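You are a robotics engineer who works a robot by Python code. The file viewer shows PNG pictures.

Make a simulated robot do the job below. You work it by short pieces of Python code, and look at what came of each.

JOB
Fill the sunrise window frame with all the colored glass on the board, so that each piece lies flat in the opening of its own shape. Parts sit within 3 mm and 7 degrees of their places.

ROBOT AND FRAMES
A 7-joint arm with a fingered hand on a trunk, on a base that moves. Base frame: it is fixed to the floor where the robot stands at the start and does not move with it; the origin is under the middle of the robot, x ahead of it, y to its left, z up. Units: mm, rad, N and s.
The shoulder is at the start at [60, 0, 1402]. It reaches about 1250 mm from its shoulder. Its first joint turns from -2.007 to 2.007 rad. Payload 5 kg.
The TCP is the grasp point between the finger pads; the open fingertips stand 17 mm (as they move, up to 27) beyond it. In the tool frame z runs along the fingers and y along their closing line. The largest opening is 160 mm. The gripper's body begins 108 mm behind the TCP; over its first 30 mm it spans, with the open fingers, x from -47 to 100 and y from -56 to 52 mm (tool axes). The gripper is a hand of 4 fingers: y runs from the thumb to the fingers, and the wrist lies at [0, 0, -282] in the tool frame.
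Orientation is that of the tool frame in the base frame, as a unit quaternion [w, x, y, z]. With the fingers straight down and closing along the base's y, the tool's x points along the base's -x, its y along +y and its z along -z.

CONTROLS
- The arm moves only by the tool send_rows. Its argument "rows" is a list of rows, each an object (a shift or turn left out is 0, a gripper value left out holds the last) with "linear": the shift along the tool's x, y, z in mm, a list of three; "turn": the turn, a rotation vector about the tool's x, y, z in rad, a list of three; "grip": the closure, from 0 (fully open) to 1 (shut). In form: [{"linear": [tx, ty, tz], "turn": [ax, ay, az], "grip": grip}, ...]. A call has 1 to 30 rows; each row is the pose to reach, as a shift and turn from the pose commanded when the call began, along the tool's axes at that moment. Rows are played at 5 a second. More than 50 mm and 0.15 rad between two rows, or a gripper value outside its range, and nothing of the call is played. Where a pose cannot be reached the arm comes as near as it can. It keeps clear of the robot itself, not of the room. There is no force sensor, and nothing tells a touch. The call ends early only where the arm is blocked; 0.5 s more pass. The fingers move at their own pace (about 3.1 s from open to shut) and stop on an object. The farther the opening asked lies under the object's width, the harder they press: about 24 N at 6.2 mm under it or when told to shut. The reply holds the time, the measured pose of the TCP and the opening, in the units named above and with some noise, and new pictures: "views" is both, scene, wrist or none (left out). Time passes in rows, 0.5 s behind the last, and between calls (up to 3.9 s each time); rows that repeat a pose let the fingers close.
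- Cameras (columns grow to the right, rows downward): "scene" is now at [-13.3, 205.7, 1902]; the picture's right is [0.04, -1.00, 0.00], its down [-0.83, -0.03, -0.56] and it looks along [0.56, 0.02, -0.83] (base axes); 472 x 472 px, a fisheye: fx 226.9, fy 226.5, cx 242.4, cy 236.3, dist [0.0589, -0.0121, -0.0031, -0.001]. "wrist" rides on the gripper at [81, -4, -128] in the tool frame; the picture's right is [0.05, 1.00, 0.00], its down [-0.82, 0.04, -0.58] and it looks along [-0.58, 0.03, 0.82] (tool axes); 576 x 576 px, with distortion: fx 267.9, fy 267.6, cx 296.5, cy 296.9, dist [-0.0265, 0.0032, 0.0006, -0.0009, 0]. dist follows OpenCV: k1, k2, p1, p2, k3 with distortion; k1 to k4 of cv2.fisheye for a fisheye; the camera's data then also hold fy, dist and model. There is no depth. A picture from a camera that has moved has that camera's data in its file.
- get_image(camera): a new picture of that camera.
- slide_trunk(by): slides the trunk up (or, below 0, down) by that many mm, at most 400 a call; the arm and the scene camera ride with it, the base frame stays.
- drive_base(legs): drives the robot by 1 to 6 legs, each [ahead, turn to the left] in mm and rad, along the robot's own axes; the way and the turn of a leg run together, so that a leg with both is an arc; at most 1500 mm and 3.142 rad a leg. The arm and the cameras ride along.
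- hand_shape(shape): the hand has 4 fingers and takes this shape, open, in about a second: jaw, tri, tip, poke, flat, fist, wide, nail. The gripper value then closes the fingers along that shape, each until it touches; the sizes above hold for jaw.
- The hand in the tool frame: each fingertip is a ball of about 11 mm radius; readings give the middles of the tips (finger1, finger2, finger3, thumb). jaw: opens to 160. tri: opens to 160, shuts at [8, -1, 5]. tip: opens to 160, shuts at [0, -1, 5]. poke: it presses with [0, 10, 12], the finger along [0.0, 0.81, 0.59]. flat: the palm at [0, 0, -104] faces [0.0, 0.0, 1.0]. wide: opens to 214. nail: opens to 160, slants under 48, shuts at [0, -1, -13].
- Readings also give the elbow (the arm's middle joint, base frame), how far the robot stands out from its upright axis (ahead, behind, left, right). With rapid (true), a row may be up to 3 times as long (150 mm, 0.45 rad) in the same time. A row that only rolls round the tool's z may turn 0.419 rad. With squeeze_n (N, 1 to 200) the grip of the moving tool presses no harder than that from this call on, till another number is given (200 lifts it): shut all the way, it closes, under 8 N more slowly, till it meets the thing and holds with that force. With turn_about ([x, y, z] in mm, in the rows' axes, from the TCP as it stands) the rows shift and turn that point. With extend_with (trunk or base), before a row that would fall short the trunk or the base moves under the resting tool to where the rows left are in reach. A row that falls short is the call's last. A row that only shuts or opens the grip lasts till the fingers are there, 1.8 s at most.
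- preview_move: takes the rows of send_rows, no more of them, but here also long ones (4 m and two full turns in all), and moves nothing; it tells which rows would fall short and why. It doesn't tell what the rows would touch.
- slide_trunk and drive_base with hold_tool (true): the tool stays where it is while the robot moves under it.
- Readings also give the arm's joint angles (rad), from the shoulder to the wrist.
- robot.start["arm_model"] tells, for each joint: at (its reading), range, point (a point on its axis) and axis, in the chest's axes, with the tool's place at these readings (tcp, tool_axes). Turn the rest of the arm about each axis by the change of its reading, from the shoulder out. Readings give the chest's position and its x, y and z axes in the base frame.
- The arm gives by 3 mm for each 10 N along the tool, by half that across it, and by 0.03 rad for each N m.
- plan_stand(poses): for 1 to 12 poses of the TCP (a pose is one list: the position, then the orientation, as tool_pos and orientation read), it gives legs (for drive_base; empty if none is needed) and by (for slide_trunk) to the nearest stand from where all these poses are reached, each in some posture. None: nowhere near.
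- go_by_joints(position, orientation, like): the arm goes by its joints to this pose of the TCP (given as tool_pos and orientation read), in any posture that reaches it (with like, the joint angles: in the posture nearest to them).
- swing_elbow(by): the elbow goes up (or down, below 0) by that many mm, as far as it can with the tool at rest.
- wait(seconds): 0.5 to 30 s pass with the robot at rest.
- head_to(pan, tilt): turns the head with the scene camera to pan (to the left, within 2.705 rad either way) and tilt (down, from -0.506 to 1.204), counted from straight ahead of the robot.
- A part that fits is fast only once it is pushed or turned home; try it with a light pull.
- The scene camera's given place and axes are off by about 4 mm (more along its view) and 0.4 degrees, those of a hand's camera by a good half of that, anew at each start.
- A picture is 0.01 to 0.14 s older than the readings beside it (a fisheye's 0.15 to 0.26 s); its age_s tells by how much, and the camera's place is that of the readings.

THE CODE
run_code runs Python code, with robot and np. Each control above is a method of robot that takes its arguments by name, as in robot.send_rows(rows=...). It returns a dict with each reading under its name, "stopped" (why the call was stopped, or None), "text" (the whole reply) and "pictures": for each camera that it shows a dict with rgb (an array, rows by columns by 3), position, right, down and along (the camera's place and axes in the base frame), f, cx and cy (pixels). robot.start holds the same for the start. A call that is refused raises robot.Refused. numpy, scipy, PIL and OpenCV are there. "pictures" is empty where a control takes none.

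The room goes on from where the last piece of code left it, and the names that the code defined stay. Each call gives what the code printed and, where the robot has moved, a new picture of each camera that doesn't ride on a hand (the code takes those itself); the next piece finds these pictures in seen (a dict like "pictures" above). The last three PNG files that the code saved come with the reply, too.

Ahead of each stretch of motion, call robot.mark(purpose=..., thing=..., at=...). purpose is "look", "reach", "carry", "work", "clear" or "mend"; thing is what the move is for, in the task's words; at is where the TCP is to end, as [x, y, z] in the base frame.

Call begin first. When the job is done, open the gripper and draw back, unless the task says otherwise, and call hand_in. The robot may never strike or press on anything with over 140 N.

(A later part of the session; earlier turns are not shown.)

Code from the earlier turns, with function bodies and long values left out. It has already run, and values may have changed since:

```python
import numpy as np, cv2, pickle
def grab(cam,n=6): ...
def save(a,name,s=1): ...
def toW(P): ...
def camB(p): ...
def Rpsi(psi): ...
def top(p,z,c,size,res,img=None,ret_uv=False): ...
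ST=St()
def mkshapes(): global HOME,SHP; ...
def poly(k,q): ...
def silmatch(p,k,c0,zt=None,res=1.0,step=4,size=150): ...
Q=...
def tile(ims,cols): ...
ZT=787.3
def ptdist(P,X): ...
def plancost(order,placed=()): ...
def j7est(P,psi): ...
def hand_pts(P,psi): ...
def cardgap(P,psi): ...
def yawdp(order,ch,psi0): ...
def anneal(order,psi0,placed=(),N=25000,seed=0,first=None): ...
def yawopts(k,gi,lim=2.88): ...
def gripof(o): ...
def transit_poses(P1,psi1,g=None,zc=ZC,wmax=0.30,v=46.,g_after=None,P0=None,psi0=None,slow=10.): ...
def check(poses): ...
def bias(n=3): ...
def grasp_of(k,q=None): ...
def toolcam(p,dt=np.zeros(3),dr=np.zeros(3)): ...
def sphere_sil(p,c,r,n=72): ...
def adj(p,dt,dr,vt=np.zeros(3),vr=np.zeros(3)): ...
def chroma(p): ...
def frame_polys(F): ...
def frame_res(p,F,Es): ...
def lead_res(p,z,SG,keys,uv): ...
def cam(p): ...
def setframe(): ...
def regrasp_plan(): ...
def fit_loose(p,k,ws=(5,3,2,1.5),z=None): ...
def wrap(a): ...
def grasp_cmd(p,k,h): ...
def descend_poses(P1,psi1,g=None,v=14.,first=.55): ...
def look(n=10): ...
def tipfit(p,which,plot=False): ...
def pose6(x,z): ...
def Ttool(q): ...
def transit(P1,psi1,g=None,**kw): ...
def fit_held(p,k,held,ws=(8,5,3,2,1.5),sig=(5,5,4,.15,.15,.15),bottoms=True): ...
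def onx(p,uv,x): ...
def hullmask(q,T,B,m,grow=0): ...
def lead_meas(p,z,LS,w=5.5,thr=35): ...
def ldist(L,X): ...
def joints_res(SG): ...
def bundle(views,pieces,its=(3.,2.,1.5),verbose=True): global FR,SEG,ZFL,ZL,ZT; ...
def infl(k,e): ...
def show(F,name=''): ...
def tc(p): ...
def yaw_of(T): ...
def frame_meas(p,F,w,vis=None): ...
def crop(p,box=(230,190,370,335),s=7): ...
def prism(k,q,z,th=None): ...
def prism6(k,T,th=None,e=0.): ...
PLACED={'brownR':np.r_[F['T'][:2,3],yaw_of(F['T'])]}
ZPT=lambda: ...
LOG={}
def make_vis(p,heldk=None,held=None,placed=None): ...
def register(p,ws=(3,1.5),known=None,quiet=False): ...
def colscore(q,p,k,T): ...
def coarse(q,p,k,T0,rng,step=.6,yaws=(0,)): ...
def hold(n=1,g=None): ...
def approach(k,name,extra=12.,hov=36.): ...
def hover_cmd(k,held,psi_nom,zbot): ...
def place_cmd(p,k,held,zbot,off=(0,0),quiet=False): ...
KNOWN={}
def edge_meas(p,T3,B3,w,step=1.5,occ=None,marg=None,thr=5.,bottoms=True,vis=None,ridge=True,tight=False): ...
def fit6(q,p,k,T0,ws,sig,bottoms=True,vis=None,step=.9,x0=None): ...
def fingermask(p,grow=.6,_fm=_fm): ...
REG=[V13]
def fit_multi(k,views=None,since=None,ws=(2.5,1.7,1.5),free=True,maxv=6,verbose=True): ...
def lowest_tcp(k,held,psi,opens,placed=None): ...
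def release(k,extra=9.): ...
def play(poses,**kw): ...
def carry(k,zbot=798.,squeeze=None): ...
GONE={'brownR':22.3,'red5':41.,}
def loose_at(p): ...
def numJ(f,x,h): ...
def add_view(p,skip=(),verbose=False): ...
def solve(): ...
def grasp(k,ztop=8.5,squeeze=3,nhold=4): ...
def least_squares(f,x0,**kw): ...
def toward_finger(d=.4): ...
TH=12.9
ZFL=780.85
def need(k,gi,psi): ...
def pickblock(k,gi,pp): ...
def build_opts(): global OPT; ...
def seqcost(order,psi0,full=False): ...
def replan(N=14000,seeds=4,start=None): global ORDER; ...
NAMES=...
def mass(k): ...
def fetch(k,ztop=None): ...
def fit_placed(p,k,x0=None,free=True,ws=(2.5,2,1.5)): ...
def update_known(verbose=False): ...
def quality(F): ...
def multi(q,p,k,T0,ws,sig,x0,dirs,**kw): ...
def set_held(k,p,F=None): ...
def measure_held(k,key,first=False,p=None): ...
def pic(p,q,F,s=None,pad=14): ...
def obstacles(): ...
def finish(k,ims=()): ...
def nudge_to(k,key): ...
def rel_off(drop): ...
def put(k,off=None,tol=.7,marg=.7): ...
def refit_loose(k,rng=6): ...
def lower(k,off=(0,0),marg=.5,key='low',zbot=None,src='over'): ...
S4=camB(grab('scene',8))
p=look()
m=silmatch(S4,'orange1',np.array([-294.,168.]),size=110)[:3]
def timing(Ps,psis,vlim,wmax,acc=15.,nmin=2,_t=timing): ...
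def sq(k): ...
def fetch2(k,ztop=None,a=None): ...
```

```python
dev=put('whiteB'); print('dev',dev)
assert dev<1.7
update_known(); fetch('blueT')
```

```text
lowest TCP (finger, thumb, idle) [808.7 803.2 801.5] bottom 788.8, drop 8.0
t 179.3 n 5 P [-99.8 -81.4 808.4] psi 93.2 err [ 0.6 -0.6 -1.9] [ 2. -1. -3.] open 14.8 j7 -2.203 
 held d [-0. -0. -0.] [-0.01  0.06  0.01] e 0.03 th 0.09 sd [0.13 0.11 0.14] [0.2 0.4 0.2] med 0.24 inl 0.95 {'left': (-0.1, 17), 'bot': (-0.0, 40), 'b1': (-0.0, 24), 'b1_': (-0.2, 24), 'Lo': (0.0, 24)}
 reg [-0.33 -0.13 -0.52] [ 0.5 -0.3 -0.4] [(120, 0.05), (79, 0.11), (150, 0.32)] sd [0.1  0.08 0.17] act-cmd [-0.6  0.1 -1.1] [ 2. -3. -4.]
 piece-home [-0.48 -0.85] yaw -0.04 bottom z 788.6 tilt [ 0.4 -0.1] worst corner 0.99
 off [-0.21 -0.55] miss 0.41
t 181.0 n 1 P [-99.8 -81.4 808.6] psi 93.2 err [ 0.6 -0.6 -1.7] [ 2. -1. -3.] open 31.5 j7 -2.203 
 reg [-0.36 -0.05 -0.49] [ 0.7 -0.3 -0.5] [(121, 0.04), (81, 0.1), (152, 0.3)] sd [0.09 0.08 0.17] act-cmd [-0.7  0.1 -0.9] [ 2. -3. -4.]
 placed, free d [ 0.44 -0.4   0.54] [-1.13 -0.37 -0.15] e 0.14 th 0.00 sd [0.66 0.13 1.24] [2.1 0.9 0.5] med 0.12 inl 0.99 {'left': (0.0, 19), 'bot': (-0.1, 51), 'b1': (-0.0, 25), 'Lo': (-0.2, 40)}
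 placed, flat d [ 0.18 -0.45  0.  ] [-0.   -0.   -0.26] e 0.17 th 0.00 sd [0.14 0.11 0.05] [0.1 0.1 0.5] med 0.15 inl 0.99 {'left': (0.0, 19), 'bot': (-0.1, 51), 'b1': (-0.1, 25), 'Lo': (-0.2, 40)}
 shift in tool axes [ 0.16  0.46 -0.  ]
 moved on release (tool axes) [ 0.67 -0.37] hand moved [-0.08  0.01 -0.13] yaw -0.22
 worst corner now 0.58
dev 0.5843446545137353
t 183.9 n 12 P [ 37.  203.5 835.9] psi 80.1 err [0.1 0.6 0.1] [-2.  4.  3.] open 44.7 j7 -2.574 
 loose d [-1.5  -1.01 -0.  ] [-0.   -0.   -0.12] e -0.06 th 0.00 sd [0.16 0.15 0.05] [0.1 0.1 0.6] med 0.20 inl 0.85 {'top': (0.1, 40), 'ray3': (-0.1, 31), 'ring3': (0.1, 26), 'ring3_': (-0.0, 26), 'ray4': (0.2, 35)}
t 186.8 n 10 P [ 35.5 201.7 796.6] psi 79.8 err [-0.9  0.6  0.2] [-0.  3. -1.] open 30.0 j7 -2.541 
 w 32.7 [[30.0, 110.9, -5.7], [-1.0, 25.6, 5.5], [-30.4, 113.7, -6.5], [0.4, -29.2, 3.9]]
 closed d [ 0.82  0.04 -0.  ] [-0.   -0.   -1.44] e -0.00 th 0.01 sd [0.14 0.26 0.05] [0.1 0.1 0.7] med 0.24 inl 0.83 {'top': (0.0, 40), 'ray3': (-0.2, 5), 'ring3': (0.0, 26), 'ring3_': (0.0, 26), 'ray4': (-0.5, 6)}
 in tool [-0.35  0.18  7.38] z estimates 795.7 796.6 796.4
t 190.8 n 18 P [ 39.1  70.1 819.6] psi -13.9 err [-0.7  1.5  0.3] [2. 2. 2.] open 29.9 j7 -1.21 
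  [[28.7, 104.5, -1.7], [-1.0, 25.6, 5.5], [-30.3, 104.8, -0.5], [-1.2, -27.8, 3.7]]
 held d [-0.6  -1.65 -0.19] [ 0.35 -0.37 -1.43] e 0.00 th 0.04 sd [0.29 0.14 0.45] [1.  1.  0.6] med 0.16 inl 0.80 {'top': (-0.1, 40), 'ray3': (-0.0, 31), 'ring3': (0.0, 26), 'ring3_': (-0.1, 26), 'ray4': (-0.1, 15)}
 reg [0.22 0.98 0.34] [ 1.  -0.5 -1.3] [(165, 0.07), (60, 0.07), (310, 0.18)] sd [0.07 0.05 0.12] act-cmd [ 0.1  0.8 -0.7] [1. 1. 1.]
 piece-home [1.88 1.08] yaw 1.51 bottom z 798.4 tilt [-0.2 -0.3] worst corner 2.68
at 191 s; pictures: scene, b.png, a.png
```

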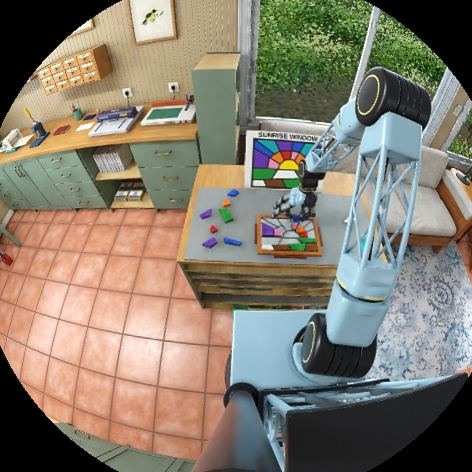

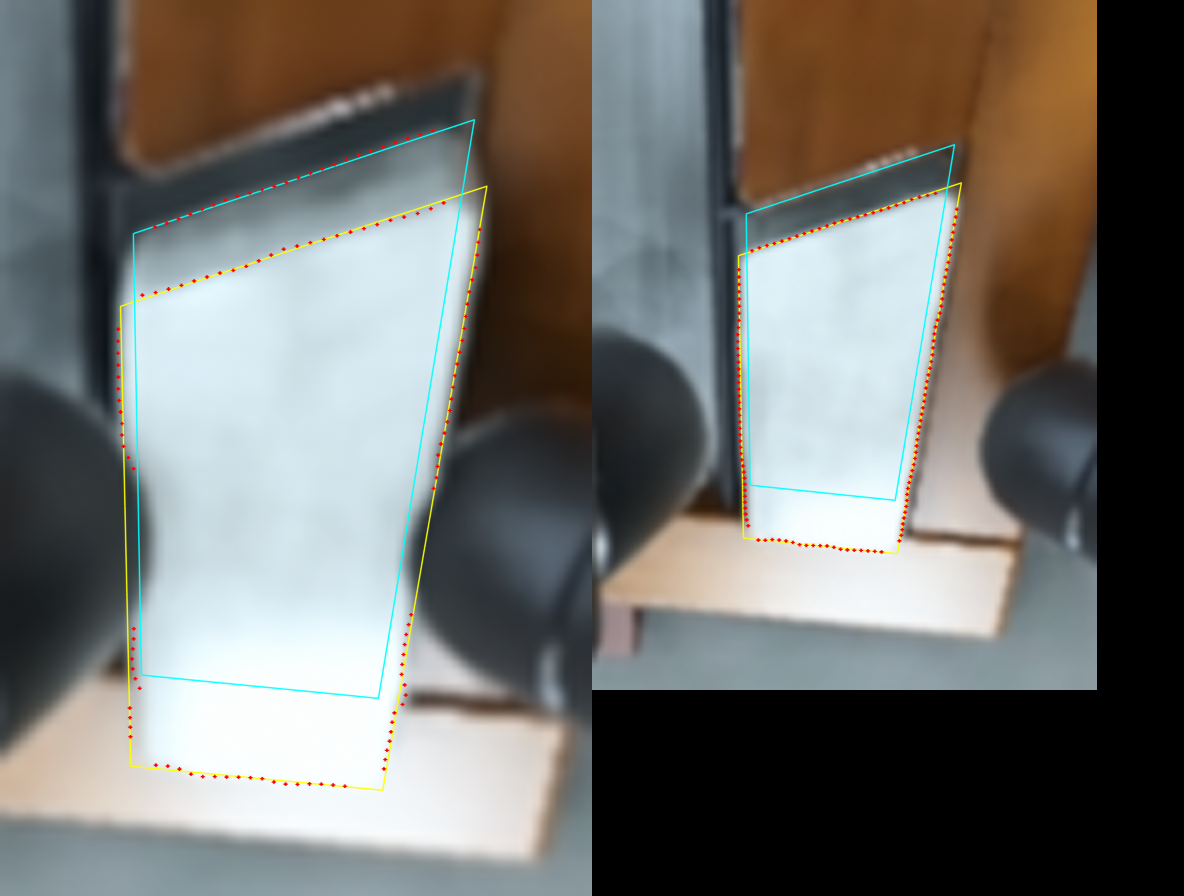

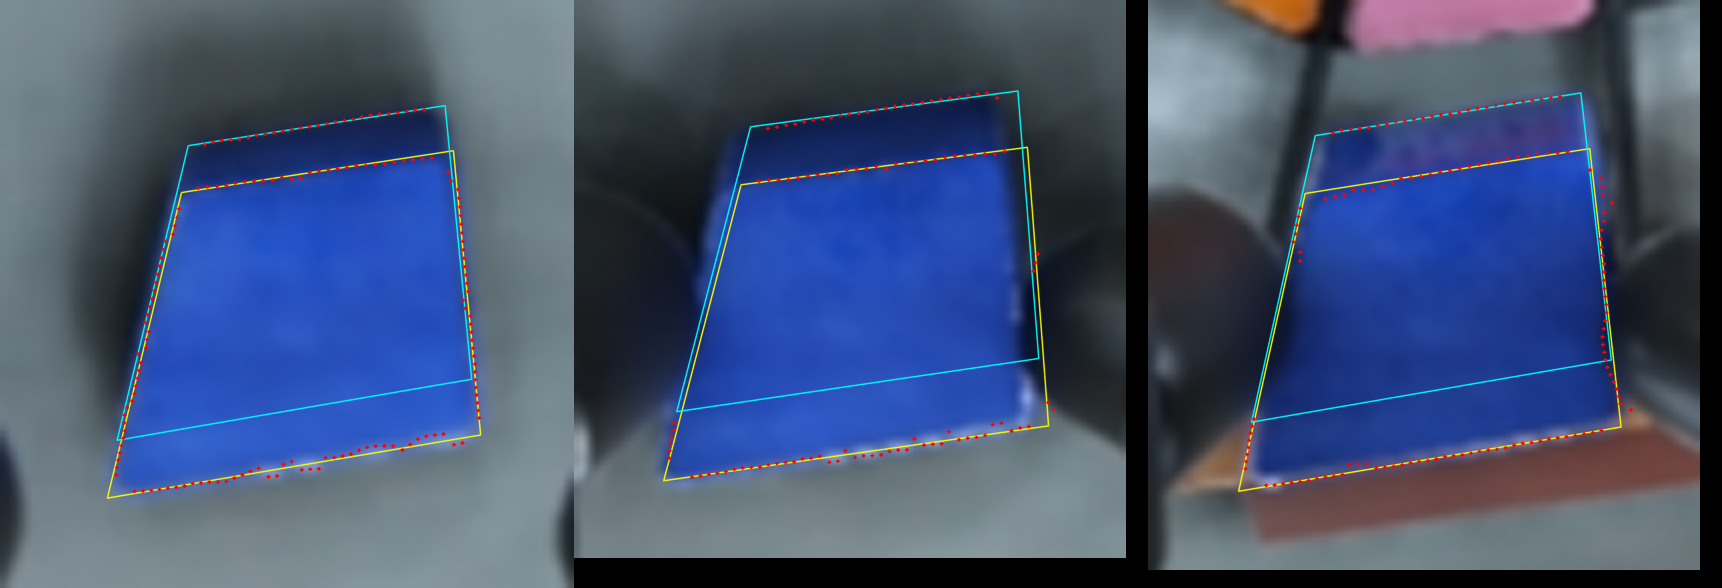

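```python
dev=put('blueT'); print('dev',dev)
assert dev<1.7
update_known(); fetch('greenL')
```

```text
lowest TCP (finger, thumb, idle) [803.2 803.4 795.4] bottom 784.0, drop 3.2
t 192.0 n 6 P [ 37.1  68.4 804.4] psi -15.3 err [-0.6  0.3 -0.6] [ 2. -2.  1.] open 29.9 j7 -1.178 
 held d [0.03 0.06 0.01] [-0.   -0.14 -0.01] e -0.03 th 0.18 sd [0.13 0.11 0.14] [0.2 0.4 0.2] med 0.31 inl 0.82 {'top': (-0.2, 40), 'ray3': (0.2, 22), 'ring3': (-0.1, 26), 'ring3_': (-0.4, 26), 'ray4': (0.3, 17)}
 reg [ 1.18 -0.64 -0.08] [-0.1 -0.6 -0.7] [(150, 0.11), (67, 0.08), (283, 0.18)] sd [0.07 0.04 0.12] act-cmd [ 0.2  0.3 -1. ] [ 2. -3. -0.]
 piece-home [-0.05  0.05] yaw 0.01 bottom z 783.9 tilt [-0.5 -0.4] worst corner 0.08
 off [-0.19  0.14] miss 0.16
t 193.5 n 1 P [ 37.1  68.4 804.5] psi -15.3 err [-0.6  0.3 -0.5] [2. 0. 1.] open 40.4 j7 -1.178 
 reg [ 1.19 -0.64 -0.09] [ 0.1 -0.6 -0.7] [(156, 0.09), (76, 0.1), (292, 0.18)] sd [0.07 0.04 0.11] act-cmd [ 0.2  0.3 -0.8] [ 2. -3. -0.]
 placed, free d [-0.39  0.37  0.79] [-0.13 -0.07  0.12] e 0.11 th 0.00 sd [0.21 0.66 1.15] [1.1 1.7 0.8] med 0.13 inl 0.95 {'top': (-0.0, 40), 'ray3': (-0.1, 31), 'ring3': (0.0, 26), 'ray4': (-0.1, 35)}
 placed, flat d [-0.28  0.81  0.  ] [ 0.   -0.    0.17] e 0.17 th 0.00 sd [0.15 0.14 0.05] [0.1 0.1 0.6] med 0.15 inl 0.95 {'top': (-0.1, 41), 'ray3': (-0.2, 31), 'ring3': (0.0, 26), 'ray4': (-0.2, 35)}
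 shift in tool axes [-0.71  0.48 -0.  ]
 moved on release (tool axes) [-0.68  0.41] hand moved [-0.01  0.03 -0.19] yaw 0.16
 worst corner now 0.94
dev 0.9408644314893156
t 196.6 n 13 P [-288.    97.4  835.9] psi 29.2 err [-1.5  1.3  0.1] [ 1. -2.  5.] open 49.5 j7 -1.36 
 loose d [ 0.3   0.95 -0.  ] [ 0.    0.   -0.12] e -0.07 th 0.03 sd [0.16 0.13 0.05] [0.1 0.1 0.3] med 0.22 inl 0.80 {'left': (-0.0, 42), 'left_': (-0.5, 37), 'Lo': (0.1, 73), 'm1': (-0.0, 40), 'H': (0.1, 93)}
t 199.4 n 10 P [-286.2   97.5  796.8] psi 28.8 err [-0.4  1.6  0.4] [ 3. -3.  0.] open 34.7 j7 -1.33 
 w 38.5 [[30.1, 116.0, -8.7], [0.4, 27.8, 6.2], [-30.1, 115.8, -7.0], [0.1, -29.9, 4.8]]
 closed d [ 0.17 -0.96 -0.  ] [-0. -0. -0.] e -0.15 th 0.06 sd [0.15 0.12 0.05] [0.1 0.1 0.3] med 0.32 inl 0.69 {'left': (0.1, 42), 'left_': (-1.0, 42), 'Lo': (-0.2, 60), 'm1': (0.1, 40), 'H': (0.1, 83)}
 in tool [1.48 1.04 7.93] z estimates 797.2 796.8 796.4
t 204.7 n 21 P [-79.8 -42.6 818.1] psi -88.2 err [ 1.3 -0.2 -1.7] [-1. -2.  0.] open 33.6 j7 -0.04 
  [[29.7, 99.6, 1.5], [0.4, 27.8, 6.2], [-30.3, 108.9, -2.1], [0.3, -29.1, 4.7]]
 held d [ 0.2   0.5  -0.06] [0.33 0.54 0.66] e 0.06 th 0.13 sd [0.26 0.14 0.45] [0.9 0.5 0.3] med 0.29 inl 0.78 {'left': (-0.1, 42), 'left_': (-0.4, 42), 'Lo': (0.0, 57), 'm1': (-0.1, 40), 'H': (0.0, 78)}
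 reg [ 0.64 -0.29  0.5 ] [-0.1  0.9 -0.1] [(50, 0.13), (88, 0.11), (373, 0.13)] sd [0.13 0.11 0.17] act-cmd [ 1.  -0.1 -1.8] [ 0. -1. -2.]
 piece-home [0.73 0.38] yaw -0.75 bottom z 797.3 tilt [0.5 0.1] worst corner 1.32
at 205 s; pictures: scene, b.png, a.png
```

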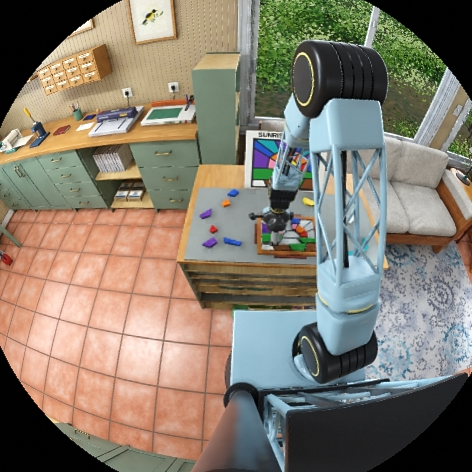

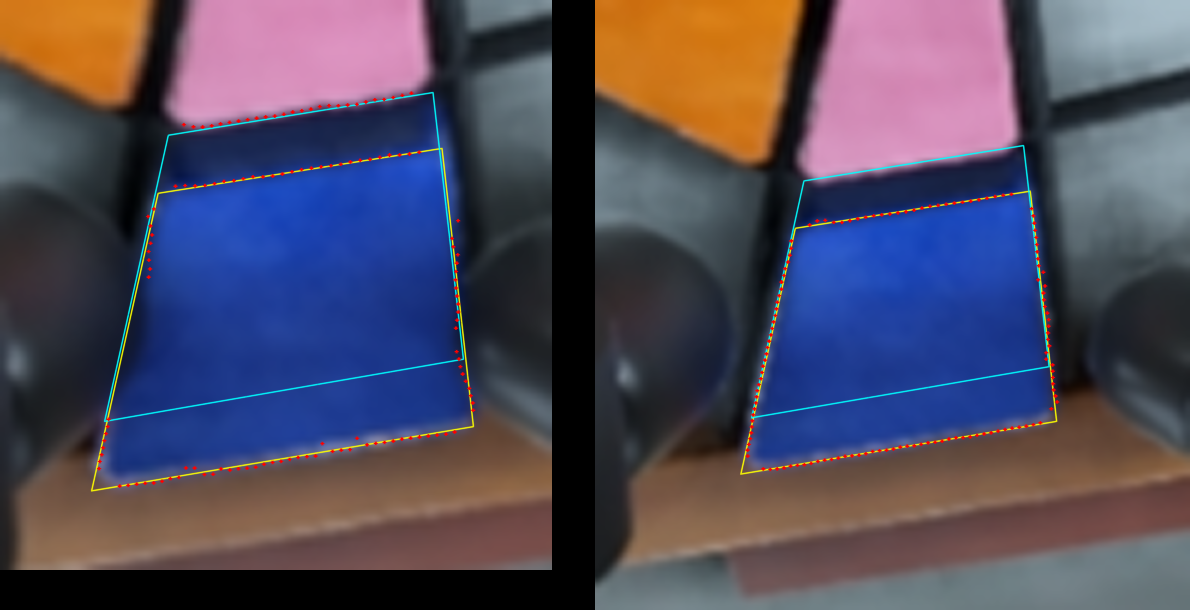

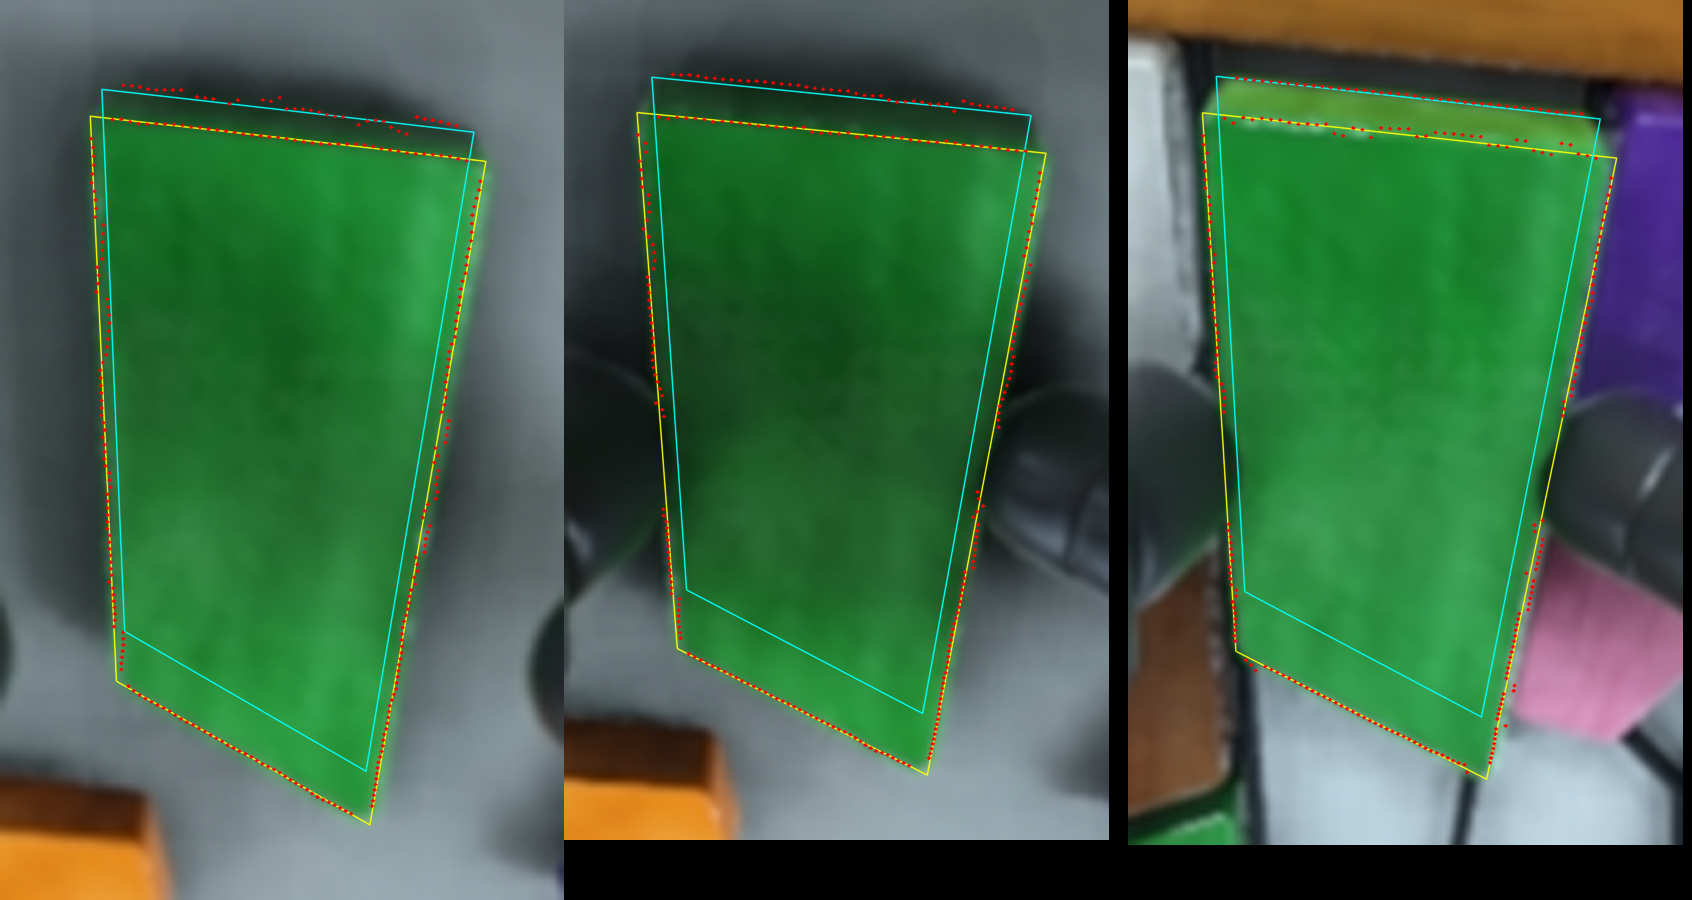

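```python
dev=put('greenL'); print('dev',dev)
assert dev<1.7
update_known(); fetch('purpleR')
```

```text
lowest TCP (finger, thumb, idle) [815.  815.  806.9] bottom 795.0, drop 14.1
t 205.6 n 4 P [-81.  -41.3 816.3] psi -87.5 err [-0.   0.7 -0.8] [2. 3. 3.] open 33.6 j7 -0.056 
 held d [ 0.04 -0.02  0.  ] [ 0.01 -0.03  0.  ] e 0.05 th 0.13 sd [0.13 0.11 0.14] [0.2 0.3 0.1] med 0.31 inl 0.71 {'left': (-0.1, 41), 'left_': (-0.4, 42), 'Lo': (0.0, 57), 'm1': (-0.0, 40), 'H': (0.1, 79)}
 reg [ 0.17 -0.11 -0.68] [-0.2  1.1  0.1] [(52, 0.15), (66, 0.09), (366, 0.12)] sd [0.18 0.1  0.17] act-cmd [-0.  -0.5 -1.3] [-1.  7. -2.]
 piece-home [-0.33  0.34] yaw 0.00 bottom z 795.1 tilt [0.9 0.2] worst corner 0.47
 off [0.32 0.86] miss 0.83
t 206.5 n 4 P [-80.5 -41.3 817. ] psi -87.5 err [-0.1  0.1 -0.1] [2. 3. 3.] open 33.6 j7 -0.058 
 held d [-0.   -0.04 -0.01] [ 0.01  0.01 -0.  ] e 0.06 th 0.12 sd [0.13 0.11 0.14] [0.2 0.3 0.1] med 0.27 inl 0.76 {'left': (-0.0, 42), 'left_': (-0.4, 42), 'Lo': (0.0, 57), 'm1': (-0.0, 40), 'H': (0.0, 79)}
 reg [ 0.06  0.06 -0.65] [-0.3  1.3  0.3] [(57, 0.13), (82, 0.08), (369, 0.12)] sd [0.13 0.1  0.16] act-cmd [ 0.3 -0.  -1.4] [ 1.  7. -1.]
 piece-home [0.67 1.31] yaw 0.05 bottom z 794.9 tilt [0.9 0.1] worst corner 1.50
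 miss 0.60
t 208.2 n 1 P [-80.5 -41.3 817.3] psi -87.5 err [-0.1  0.1  0.2] [2. 3. 3.] open 45.6 j7 -0.058 
 reg [-0.1   0.12 -0.56] [-0.3  1.1  0.2] [(82, 0.11), (83, 0.1), (426, 0.12)] sd [0.16 0.1  0.16] act-cmd [ 0.1 -0.1 -1. ] [ 1.  7. -1.]
 placed, free d [1.5  1.04 1.49] [ 4.42  1.37 -0.23] e 0.15 th 0.00 sd [0.53 0.18 1.1 ] [1.7 0.7 0.3] med 0.30 inl 0.77 {'left': (0.0, 42), 'Lo': (-0.2, 73), 'm1': (-0.0, 41), 'H': (-0.1, 92)}
 placed, flat d [2.11 1.46 0.  ] [ 0.    0.   -0.49] e 0.18 th 0.00 sd [0.21 0.17 0.05] [0.1 0.1 0.4] med 0.58 inl 0.52 {'left': (0.1, 42), 'Lo': (-0.8, 68), 'm1': (0.1, 41), 'H': (-0.2, 93)}
 shift in tool axes [-2.17  1.36 -0.01]
 moved on release (tool axes) [-1.42  0.08] hand moved [ 0.19 -0.04 -0.41] yaw -0.54
 worst corner now 2.89
dev 2.887662770037895
Traceback (most recent call last):
  File "code84", line 2, in <module>
    assert dev<1.7
           ^^^^^^^
AssertionError
at 208 s; pictures: scene, b.png
```

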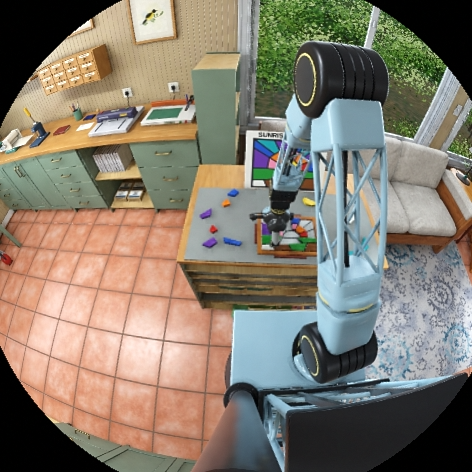

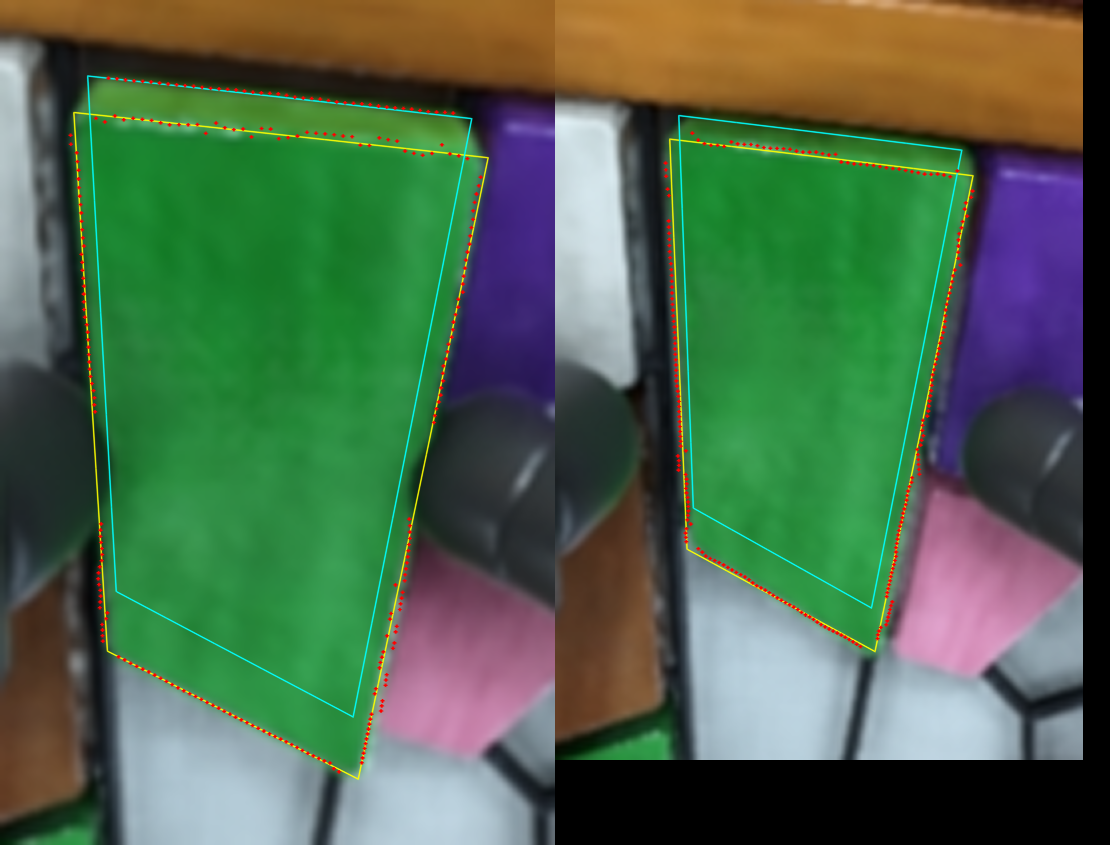

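```python
import inspect
print(ST.P,np.degrees(ST.psi),ST.r.keys())
p=LOG['greenL']['after']
save(p['rgb'],'a.png',2)
save(top(p,ZPT(),(-80,-40),(160,140),.16),'b.png') if True else None
```

```text
[-80.35817736 -41.41115672 817.11762535] -87.45282348534636 dict_keys(['stopped', 'text', 't', 'tool_pos', 'orientation', 'opening', 'shape', 'fingertips', 'joint angles', 'elbow', "joints allow a turn about the tool's z of", 'trunk travel left (down, up)', 'robot x, y, heading', 'stands out', 'chest position', 'chest axes', 'head pan, tilt', 'pictures'])
at 208 s; pictures: a.png, b.png
```

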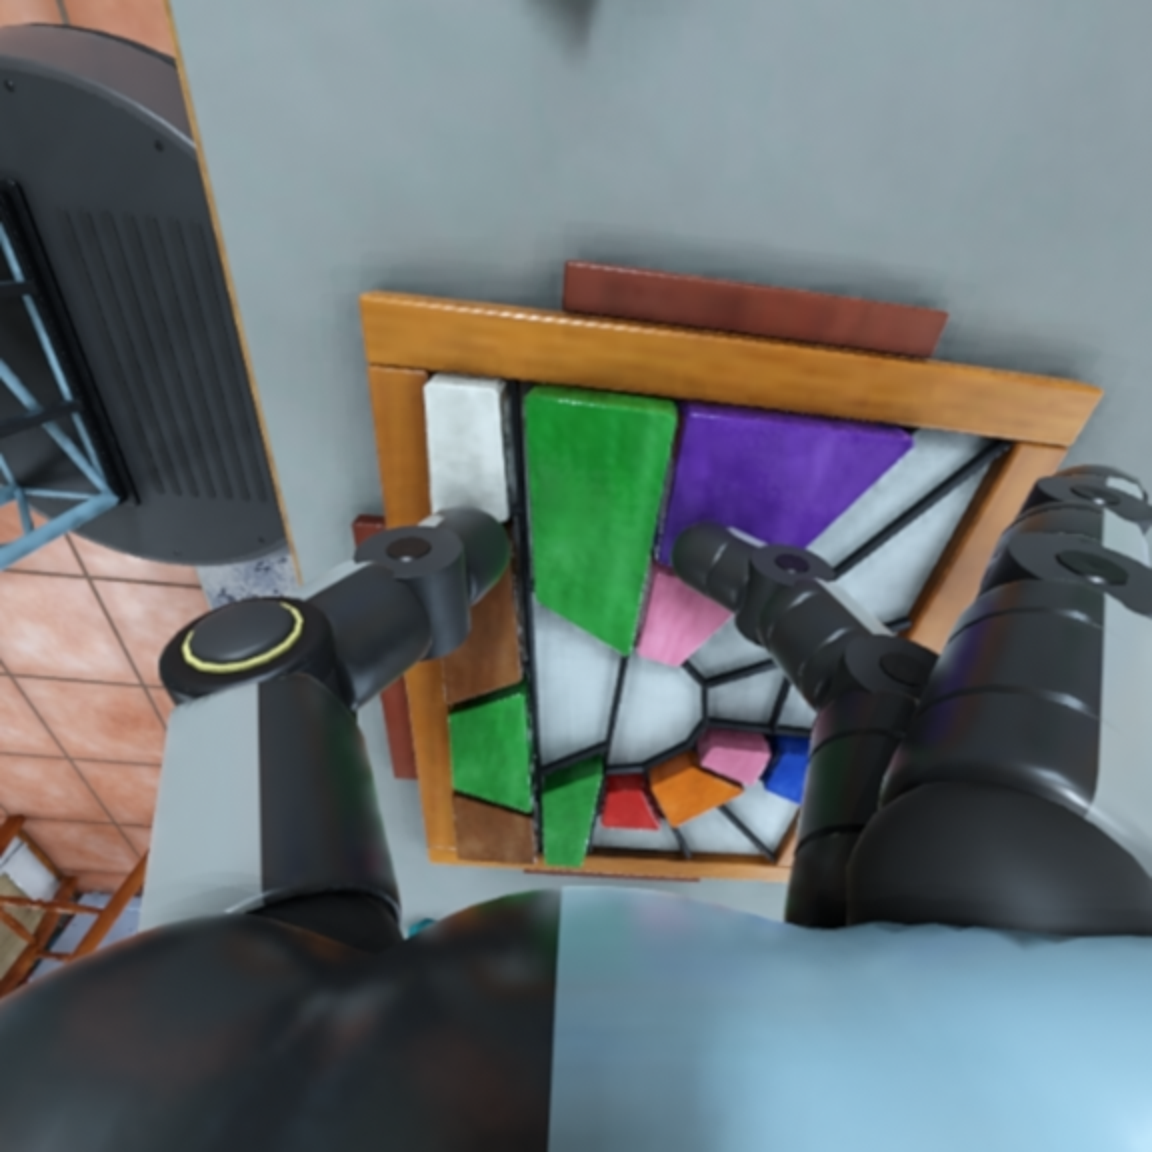

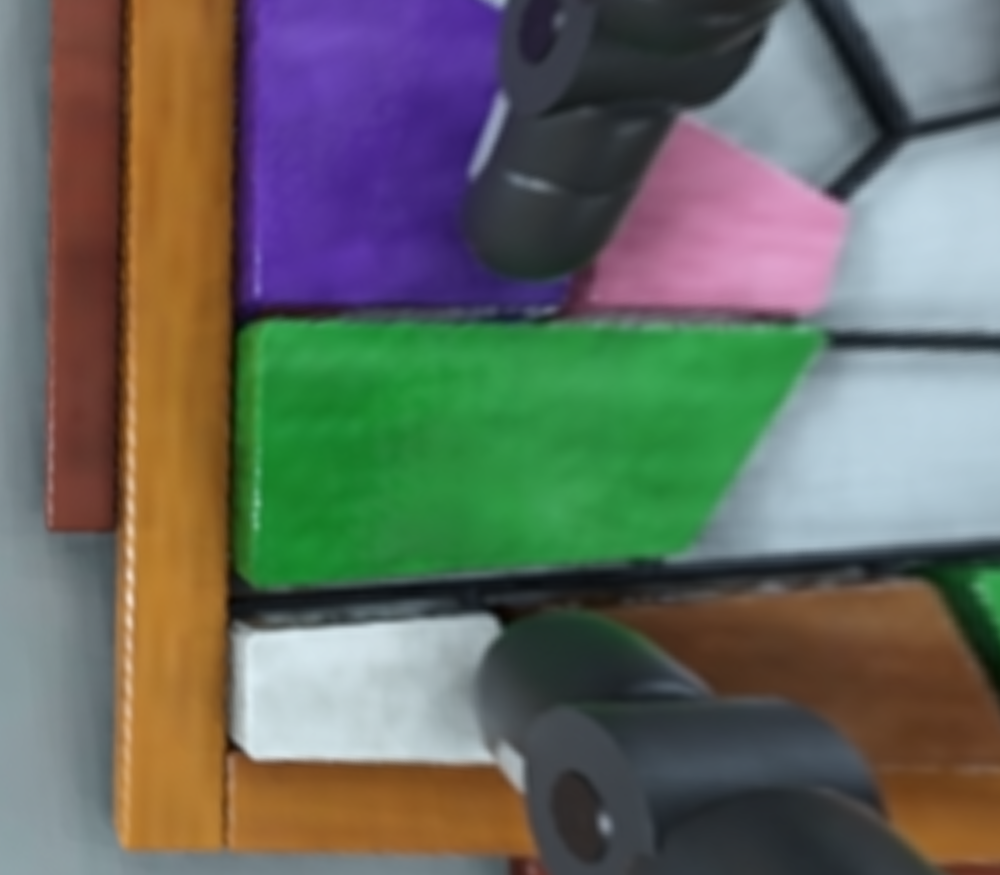

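```python
k='greenL'
P1=ST.P+[-6,-14,0]
poses=[(ST.P+(P1-ST.P)*s,ST.R,None) for s in (.3,.55,.72,.87,1.)]
print(check(poses)['text'][:80])
robot.mark(purpose='mend',thing=NAMES[k],at=toW(P1).tolist())
play(poses)
p=look()
save(top(p,ZPT(),(-80,-40),(160,140),.16),'b.png')
```

```text
every row is in reach
fingertips at the last pose, as now bent (base frame): [[8
t 209.6 n 5 P [-86.5 -55.8 815.7] psi -87.5 err [-0.2 -0.4 -1.4] [4. 2. 3.] open 45.9 j7 -0.045
at 210 s; pictures: scene, b.png
```

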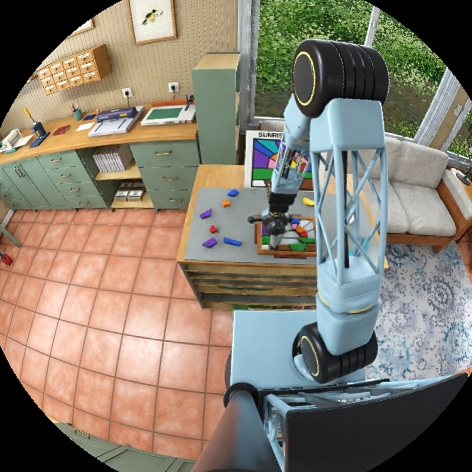

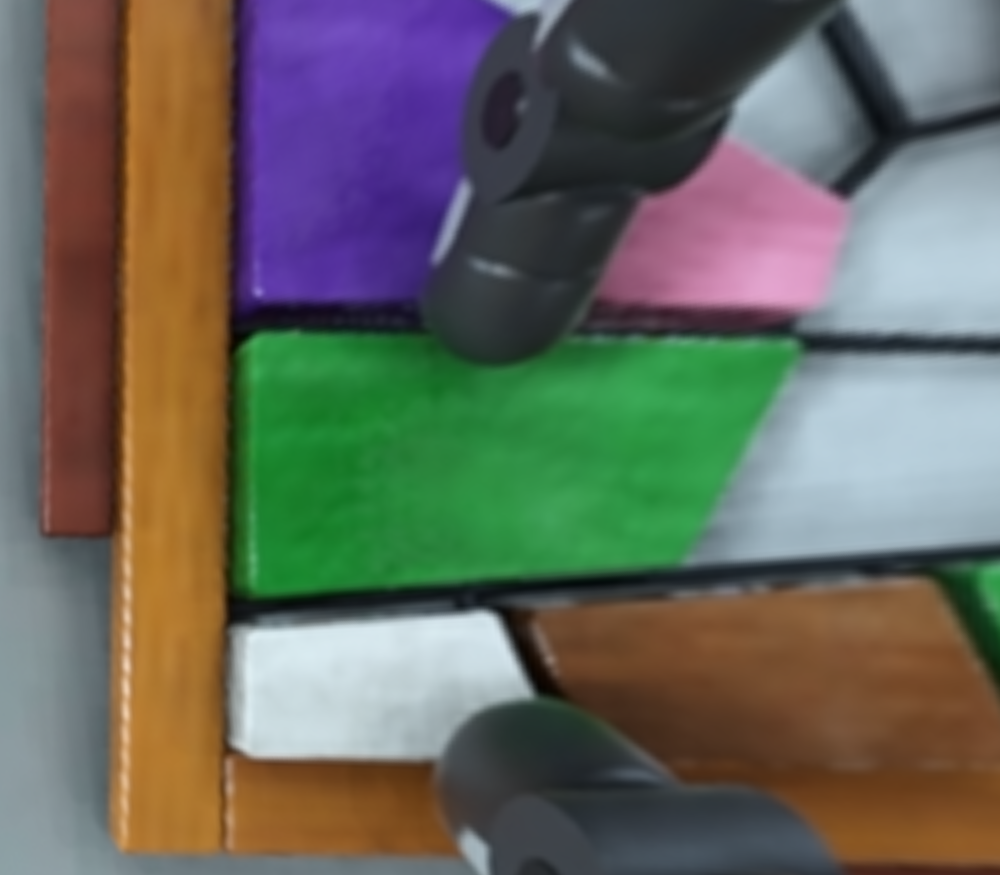

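```python
def remeasure(k,p=None):
    p=look() if p is None else p
    PLACED.pop(k,None); KNOWN.pop(k,None)
    make_vis(p,placed={**PLACED,k:np.r_[HOME[k],0]}); register(p,known=KNOWN)
    F=fit_placed(p,k); show(F,' placed, free'); F2=fit_placed(p,k,free=False); show(F2,' placed, flat')
    PLACED[k]=np.r_[F2['T'][:2,3],yaw_of(F2['T'])]
    LOG[k]['t_rest']=p['r']['t']; LOG[k]['after2']=p; REG.append(p)
    dev=np.linalg.norm(poly(k,PLACED[k])-SHP[k]-HOME[k],axis=1).max(); print(' worst corner now %.2f'%dev)
    save(pic(p,cam(p),F2,pad=28),'b.png'); return dev
dev=remeasure('greenL',p)
for j in ('pink3','pink0','greenR','whiteB','blueT'): fit_multi(j)
```

```text
reg [ 0.14 -0.19 -0.9 ] [-0.4  1.1 -0.8] [(65, 0.1), (82, 0.12), (408, 0.15)] sd [0.18 0.1  0.18] act-cmd [ 0.5 -0.6 -1.2] [ 1.  7. -0.]
 placed, free d [ 0.32 -0.66  0.54] [-1.1   1.04 -0.12] e 0.09 th 0.00 sd [0.54 0.19 1.05] [1.5 0.6 0.3] med 0.15 inl 0.86 {'left': (0.0, 42), 'Lo': (-0.0, 73), 'm1': (-0.0, 40), 'H': (-0.1, 72)}
 placed, flat d [ 0.53 -0.63 -0.  ] [-0.    0.01  0.01] e 0.02 th 0.00 sd [0.17 0.14 0.05] [0.1 0.1 0.3] med 0.23 inl 0.82 {'left': (0.3, 41), 'Lo': (-0.2, 73), 'm1': (0.2, 40), 'H': (-0.1, 72)}
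 worst corner now 0.83
pink3    4 views  dxy [0.41 0.2 ] yaw -0.5 dz 0.39±0.18 tilt [ 0.  -0.5] ± [0.9 1. ] corners [0.3 0.3 0.4 0.5] e 0.21 med 0.14
pink0    5 views  dxy [-0.55 -0.27] yaw -0.3 dz 0.31±0.14 tilt [-0.2  0.5] ± [0.8 0.5] corners [0.5 0.2 0.1 0.4] e 0.11 med 0.26
greenR   5 views  dxy [-0.05 -0.4 ] yaw -0.5 dz 0.01±0.27 tilt [0.8 0.3] ± [1.2 0.3] corners [ 0.4 -0.1 -0.3 -0. ] e 0.07 med 0.27
whiteB   2 views  dxy [ 0.33 -0.53] yaw 0.2 dz 0.43±0.26 tilt [-1.1 -0.6] ± [2.5 0.6] corners [-0.   0.4  0.9  0.4] e 0.21 med 0.24
blueT    1 views  dxy [-0.44  0.14] yaw 0.1 dz 1.18±1.84 tilt [-0.2 -0.2] ± [1.5 2.3] corners [1.2 1.1 1.2 1.3] e 0.07 med 0.11
at 210 s; pictures: b.png
```

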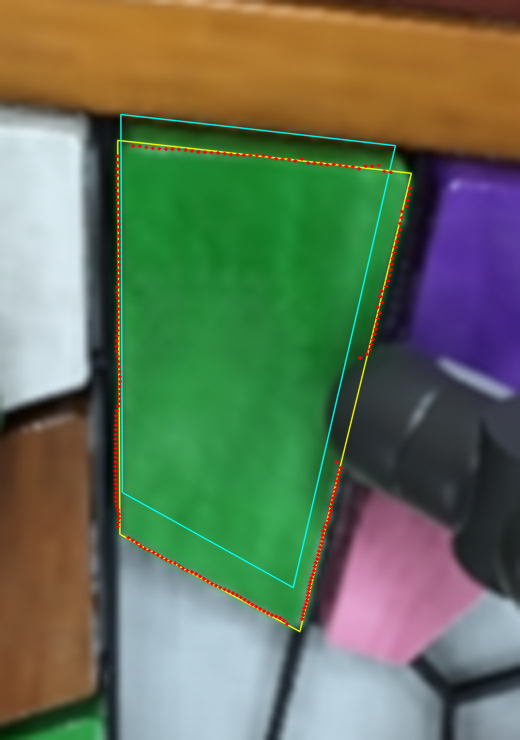

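```python
for j in PLACED:
    L=LOG[j]
    if 'Trel' not in L: print(j,'-'); continue
    Tw=L['Trel']; cb=Tw[:3,3]-Tw[:3,2]*TH*.5; p_=L['low']; R=cam(p_)['Rt']
    d=np.r_[PLACED[j][:2]-cb[:2],0]; H=L['held']; g=grasp_of(j)[1]
    print('%-8s'%j,'drop %.1f'%(Tw[2,3]-TH-ZFL),'moved',(R.T@d)[:2].round(2),'w %.1f'%g['w'],'held',H[:3,3].round(1),'tilt tool',np.degrees(R.T@Tw[:3,2])[:2].round(1),'sq',sq(j),'open',p_['r']['opening'],p_['r']['fingertips'][1],p_['r']['fingertips'][3])
```

```text
brownR -
red5 -
greenB -
purpleL -
brownL   drop 10.1 moved [ 0.81 -1.51] w 27.6 held [-0.4 -1.6  7.9] tilt tool [0.2 0.1] sq 4.0 open 22.7 [0.4, 20.8, 7.9] [0.2, -24.9, 4.7]
orange4  drop 3.3 moved [ 0.71 -0.45] w 32.8 held [-0.9  1.3  8.6] tilt tool [-2.4 -0.1] sq 4.0 open 30.5 [0.4, 24.0, 6.0] [-0.2, -27.3, 4.5]
greenR   drop 14.2 moved [ 0.61 -0.97] w 23.3 held [1.1 0.1 7.9] tilt tool [ 0.6 -0. ] sq 4.0 open 21.9 [-0.2, 19.9, 5.7] [-1.0, -23.4, 4.5]
pink3    drop 2.3 moved [-0.49  0.5 ] w 28.4 held [-0.1  2.2  8.2] tilt tool [-1.1  0.1] sq 4.0 open 24.7 [-0.3, 24.3, 6.1] [-0.2, -24.8, 4.0]
pink0    drop 2.1 moved [ 1.08 -0.45] w 27.1 held [ 3.1 -1.3  8.2] tilt tool [1.2 0. ] sq 4.0 open 22.6 [0.8, 20.4, 5.9] [0.5, -27.8, 4.1]
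whiteB   drop 7.8 moved [ 0.67 -0.37] w 22.1 held [ 2.2 -0.6  7.7] tilt tool [0.6 0. ] sq 4.0 open 14.8 [-0.5, 18.1, 7.4] [0.3, -23.4, 4.3]
blueT    drop 3.1 moved [-0.69  0.38] w 32.7 held [-0.9 -1.4  7.2] tilt tool [0.4 0.2] sq 4.0 open 29.9 [-1.0, 25.6, 5.5] [-1.2, -27.8, 3.7]
greenL   drop 14.1 moved [ 0.24 -1.94] w 38.5 held [1.7 1.5 7.9] tilt tool [-0.5  0.1] sq 5.0 open 33.6 [0.4, 27.8, 6.2] [0.3, -29.1, 4.7]
at 210 s; pictures: none, as the robot has not moved
```

```python
def rel_off(drop): return Rpsi(ST.psi)[:2,:2]@np.array([-min(.04*drop,.4),min(.04*drop,.5)])
update_known(); fetch('purpleR')
```

```text
t 212.4 n 12 P [-381.3   96.8  834.4] psi -59.0 err [ 0.1 -0.  -1.4] [-1. -4. -2.] open 40.3 j7 -0.033 
 outline match [(0.958, [-377.9, 97.2], 0), (0.676, [-377.2, 97.6], -180)] expected [-382.1   98.9] -3
 loose d [0.   0.21 0.  ] [-0.    0.   -0.85] e 0.04 th 0.11 sd [0.16 0.16 0.05] [0.1 0.1 0.4] med 0.21 inl 0.95 {'right': (-0.1, 42), 'dg2': (0.0, 72), 'ring4': (0.2, 20), 'ring4_': (-0.4, 20), 'ray5': (-0.0, 42)}
t 215.4 n 10 P [-378.6   97.1  798.1] psi -56.9 err [0.1 0.5 1.7] [-4. -1. -3.] open 24.4 j7 -0.065 
 w 28.6 [[30.3, 112.2, -5.7], [0.4, 22.6, 6.7], [-29.7, 112.4, -5.1], [0.0, -27.5, 4.6]]
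 closed d [ 0.11 -0.37  0.  ] [ 0.   -0.   -0.52] e 0.08 th 0.14 sd [0.14 0.14 0.05] [0.1 0.1 0.3] med 0.24 inl 0.87 {'right': (-0.2, 42), 'dg2': (0.1, 68), 'ring4': (0.1, 20), 'ring4_': (-0.3, 20), 'ray5': (0.2, 33)}
 in tool [0.38 1.12 8.03] z estimates 796.5 798.1 796.4
t 219.4 n 18 P [106.1  42.2 818. ] psi -55.9 err [ 0.4 -0.8 -1.9] [ 0.  0. -4.] open 23.8 j7 -0.789 
  [[29.3, 109.9, -3.9], [0.4, 22.6, 6.7], [-30.0, 108.5, -3.8], [-0.5, -25.9, 5.4]]
 held d [-0.07  0.45 -0.15] [0.24 0.26 0.  ] e 0.15 th 0.07 sd [0.28 0.14 0.46] [1.  0.8 0.4] med 0.25 inl 0.79 {'right': (-0.1, 43), 'dg2': (-0.1, 62), 'ring4': (-0.1, 20), 'ring4_': (-0.2, 18), 'ray5': (-0.1, 26)}
 reg [ 0.09 -0.42  0.3 ] [ 0.1  0.1 -1.6] [(77, 0.08), (99, 0.08), (290, 0.14)] sd [0.09 0.08 0.13] act-cmd [ 1.2 -0.7 -1.7] [-1. -0. -5.]
 piece-home [ 0.98 -0.27] yaw -0.31 bottom z 797.4 tilt [0.2 0.2] worst corner 1.23
at 219 s; pictures: scene, a.png
```

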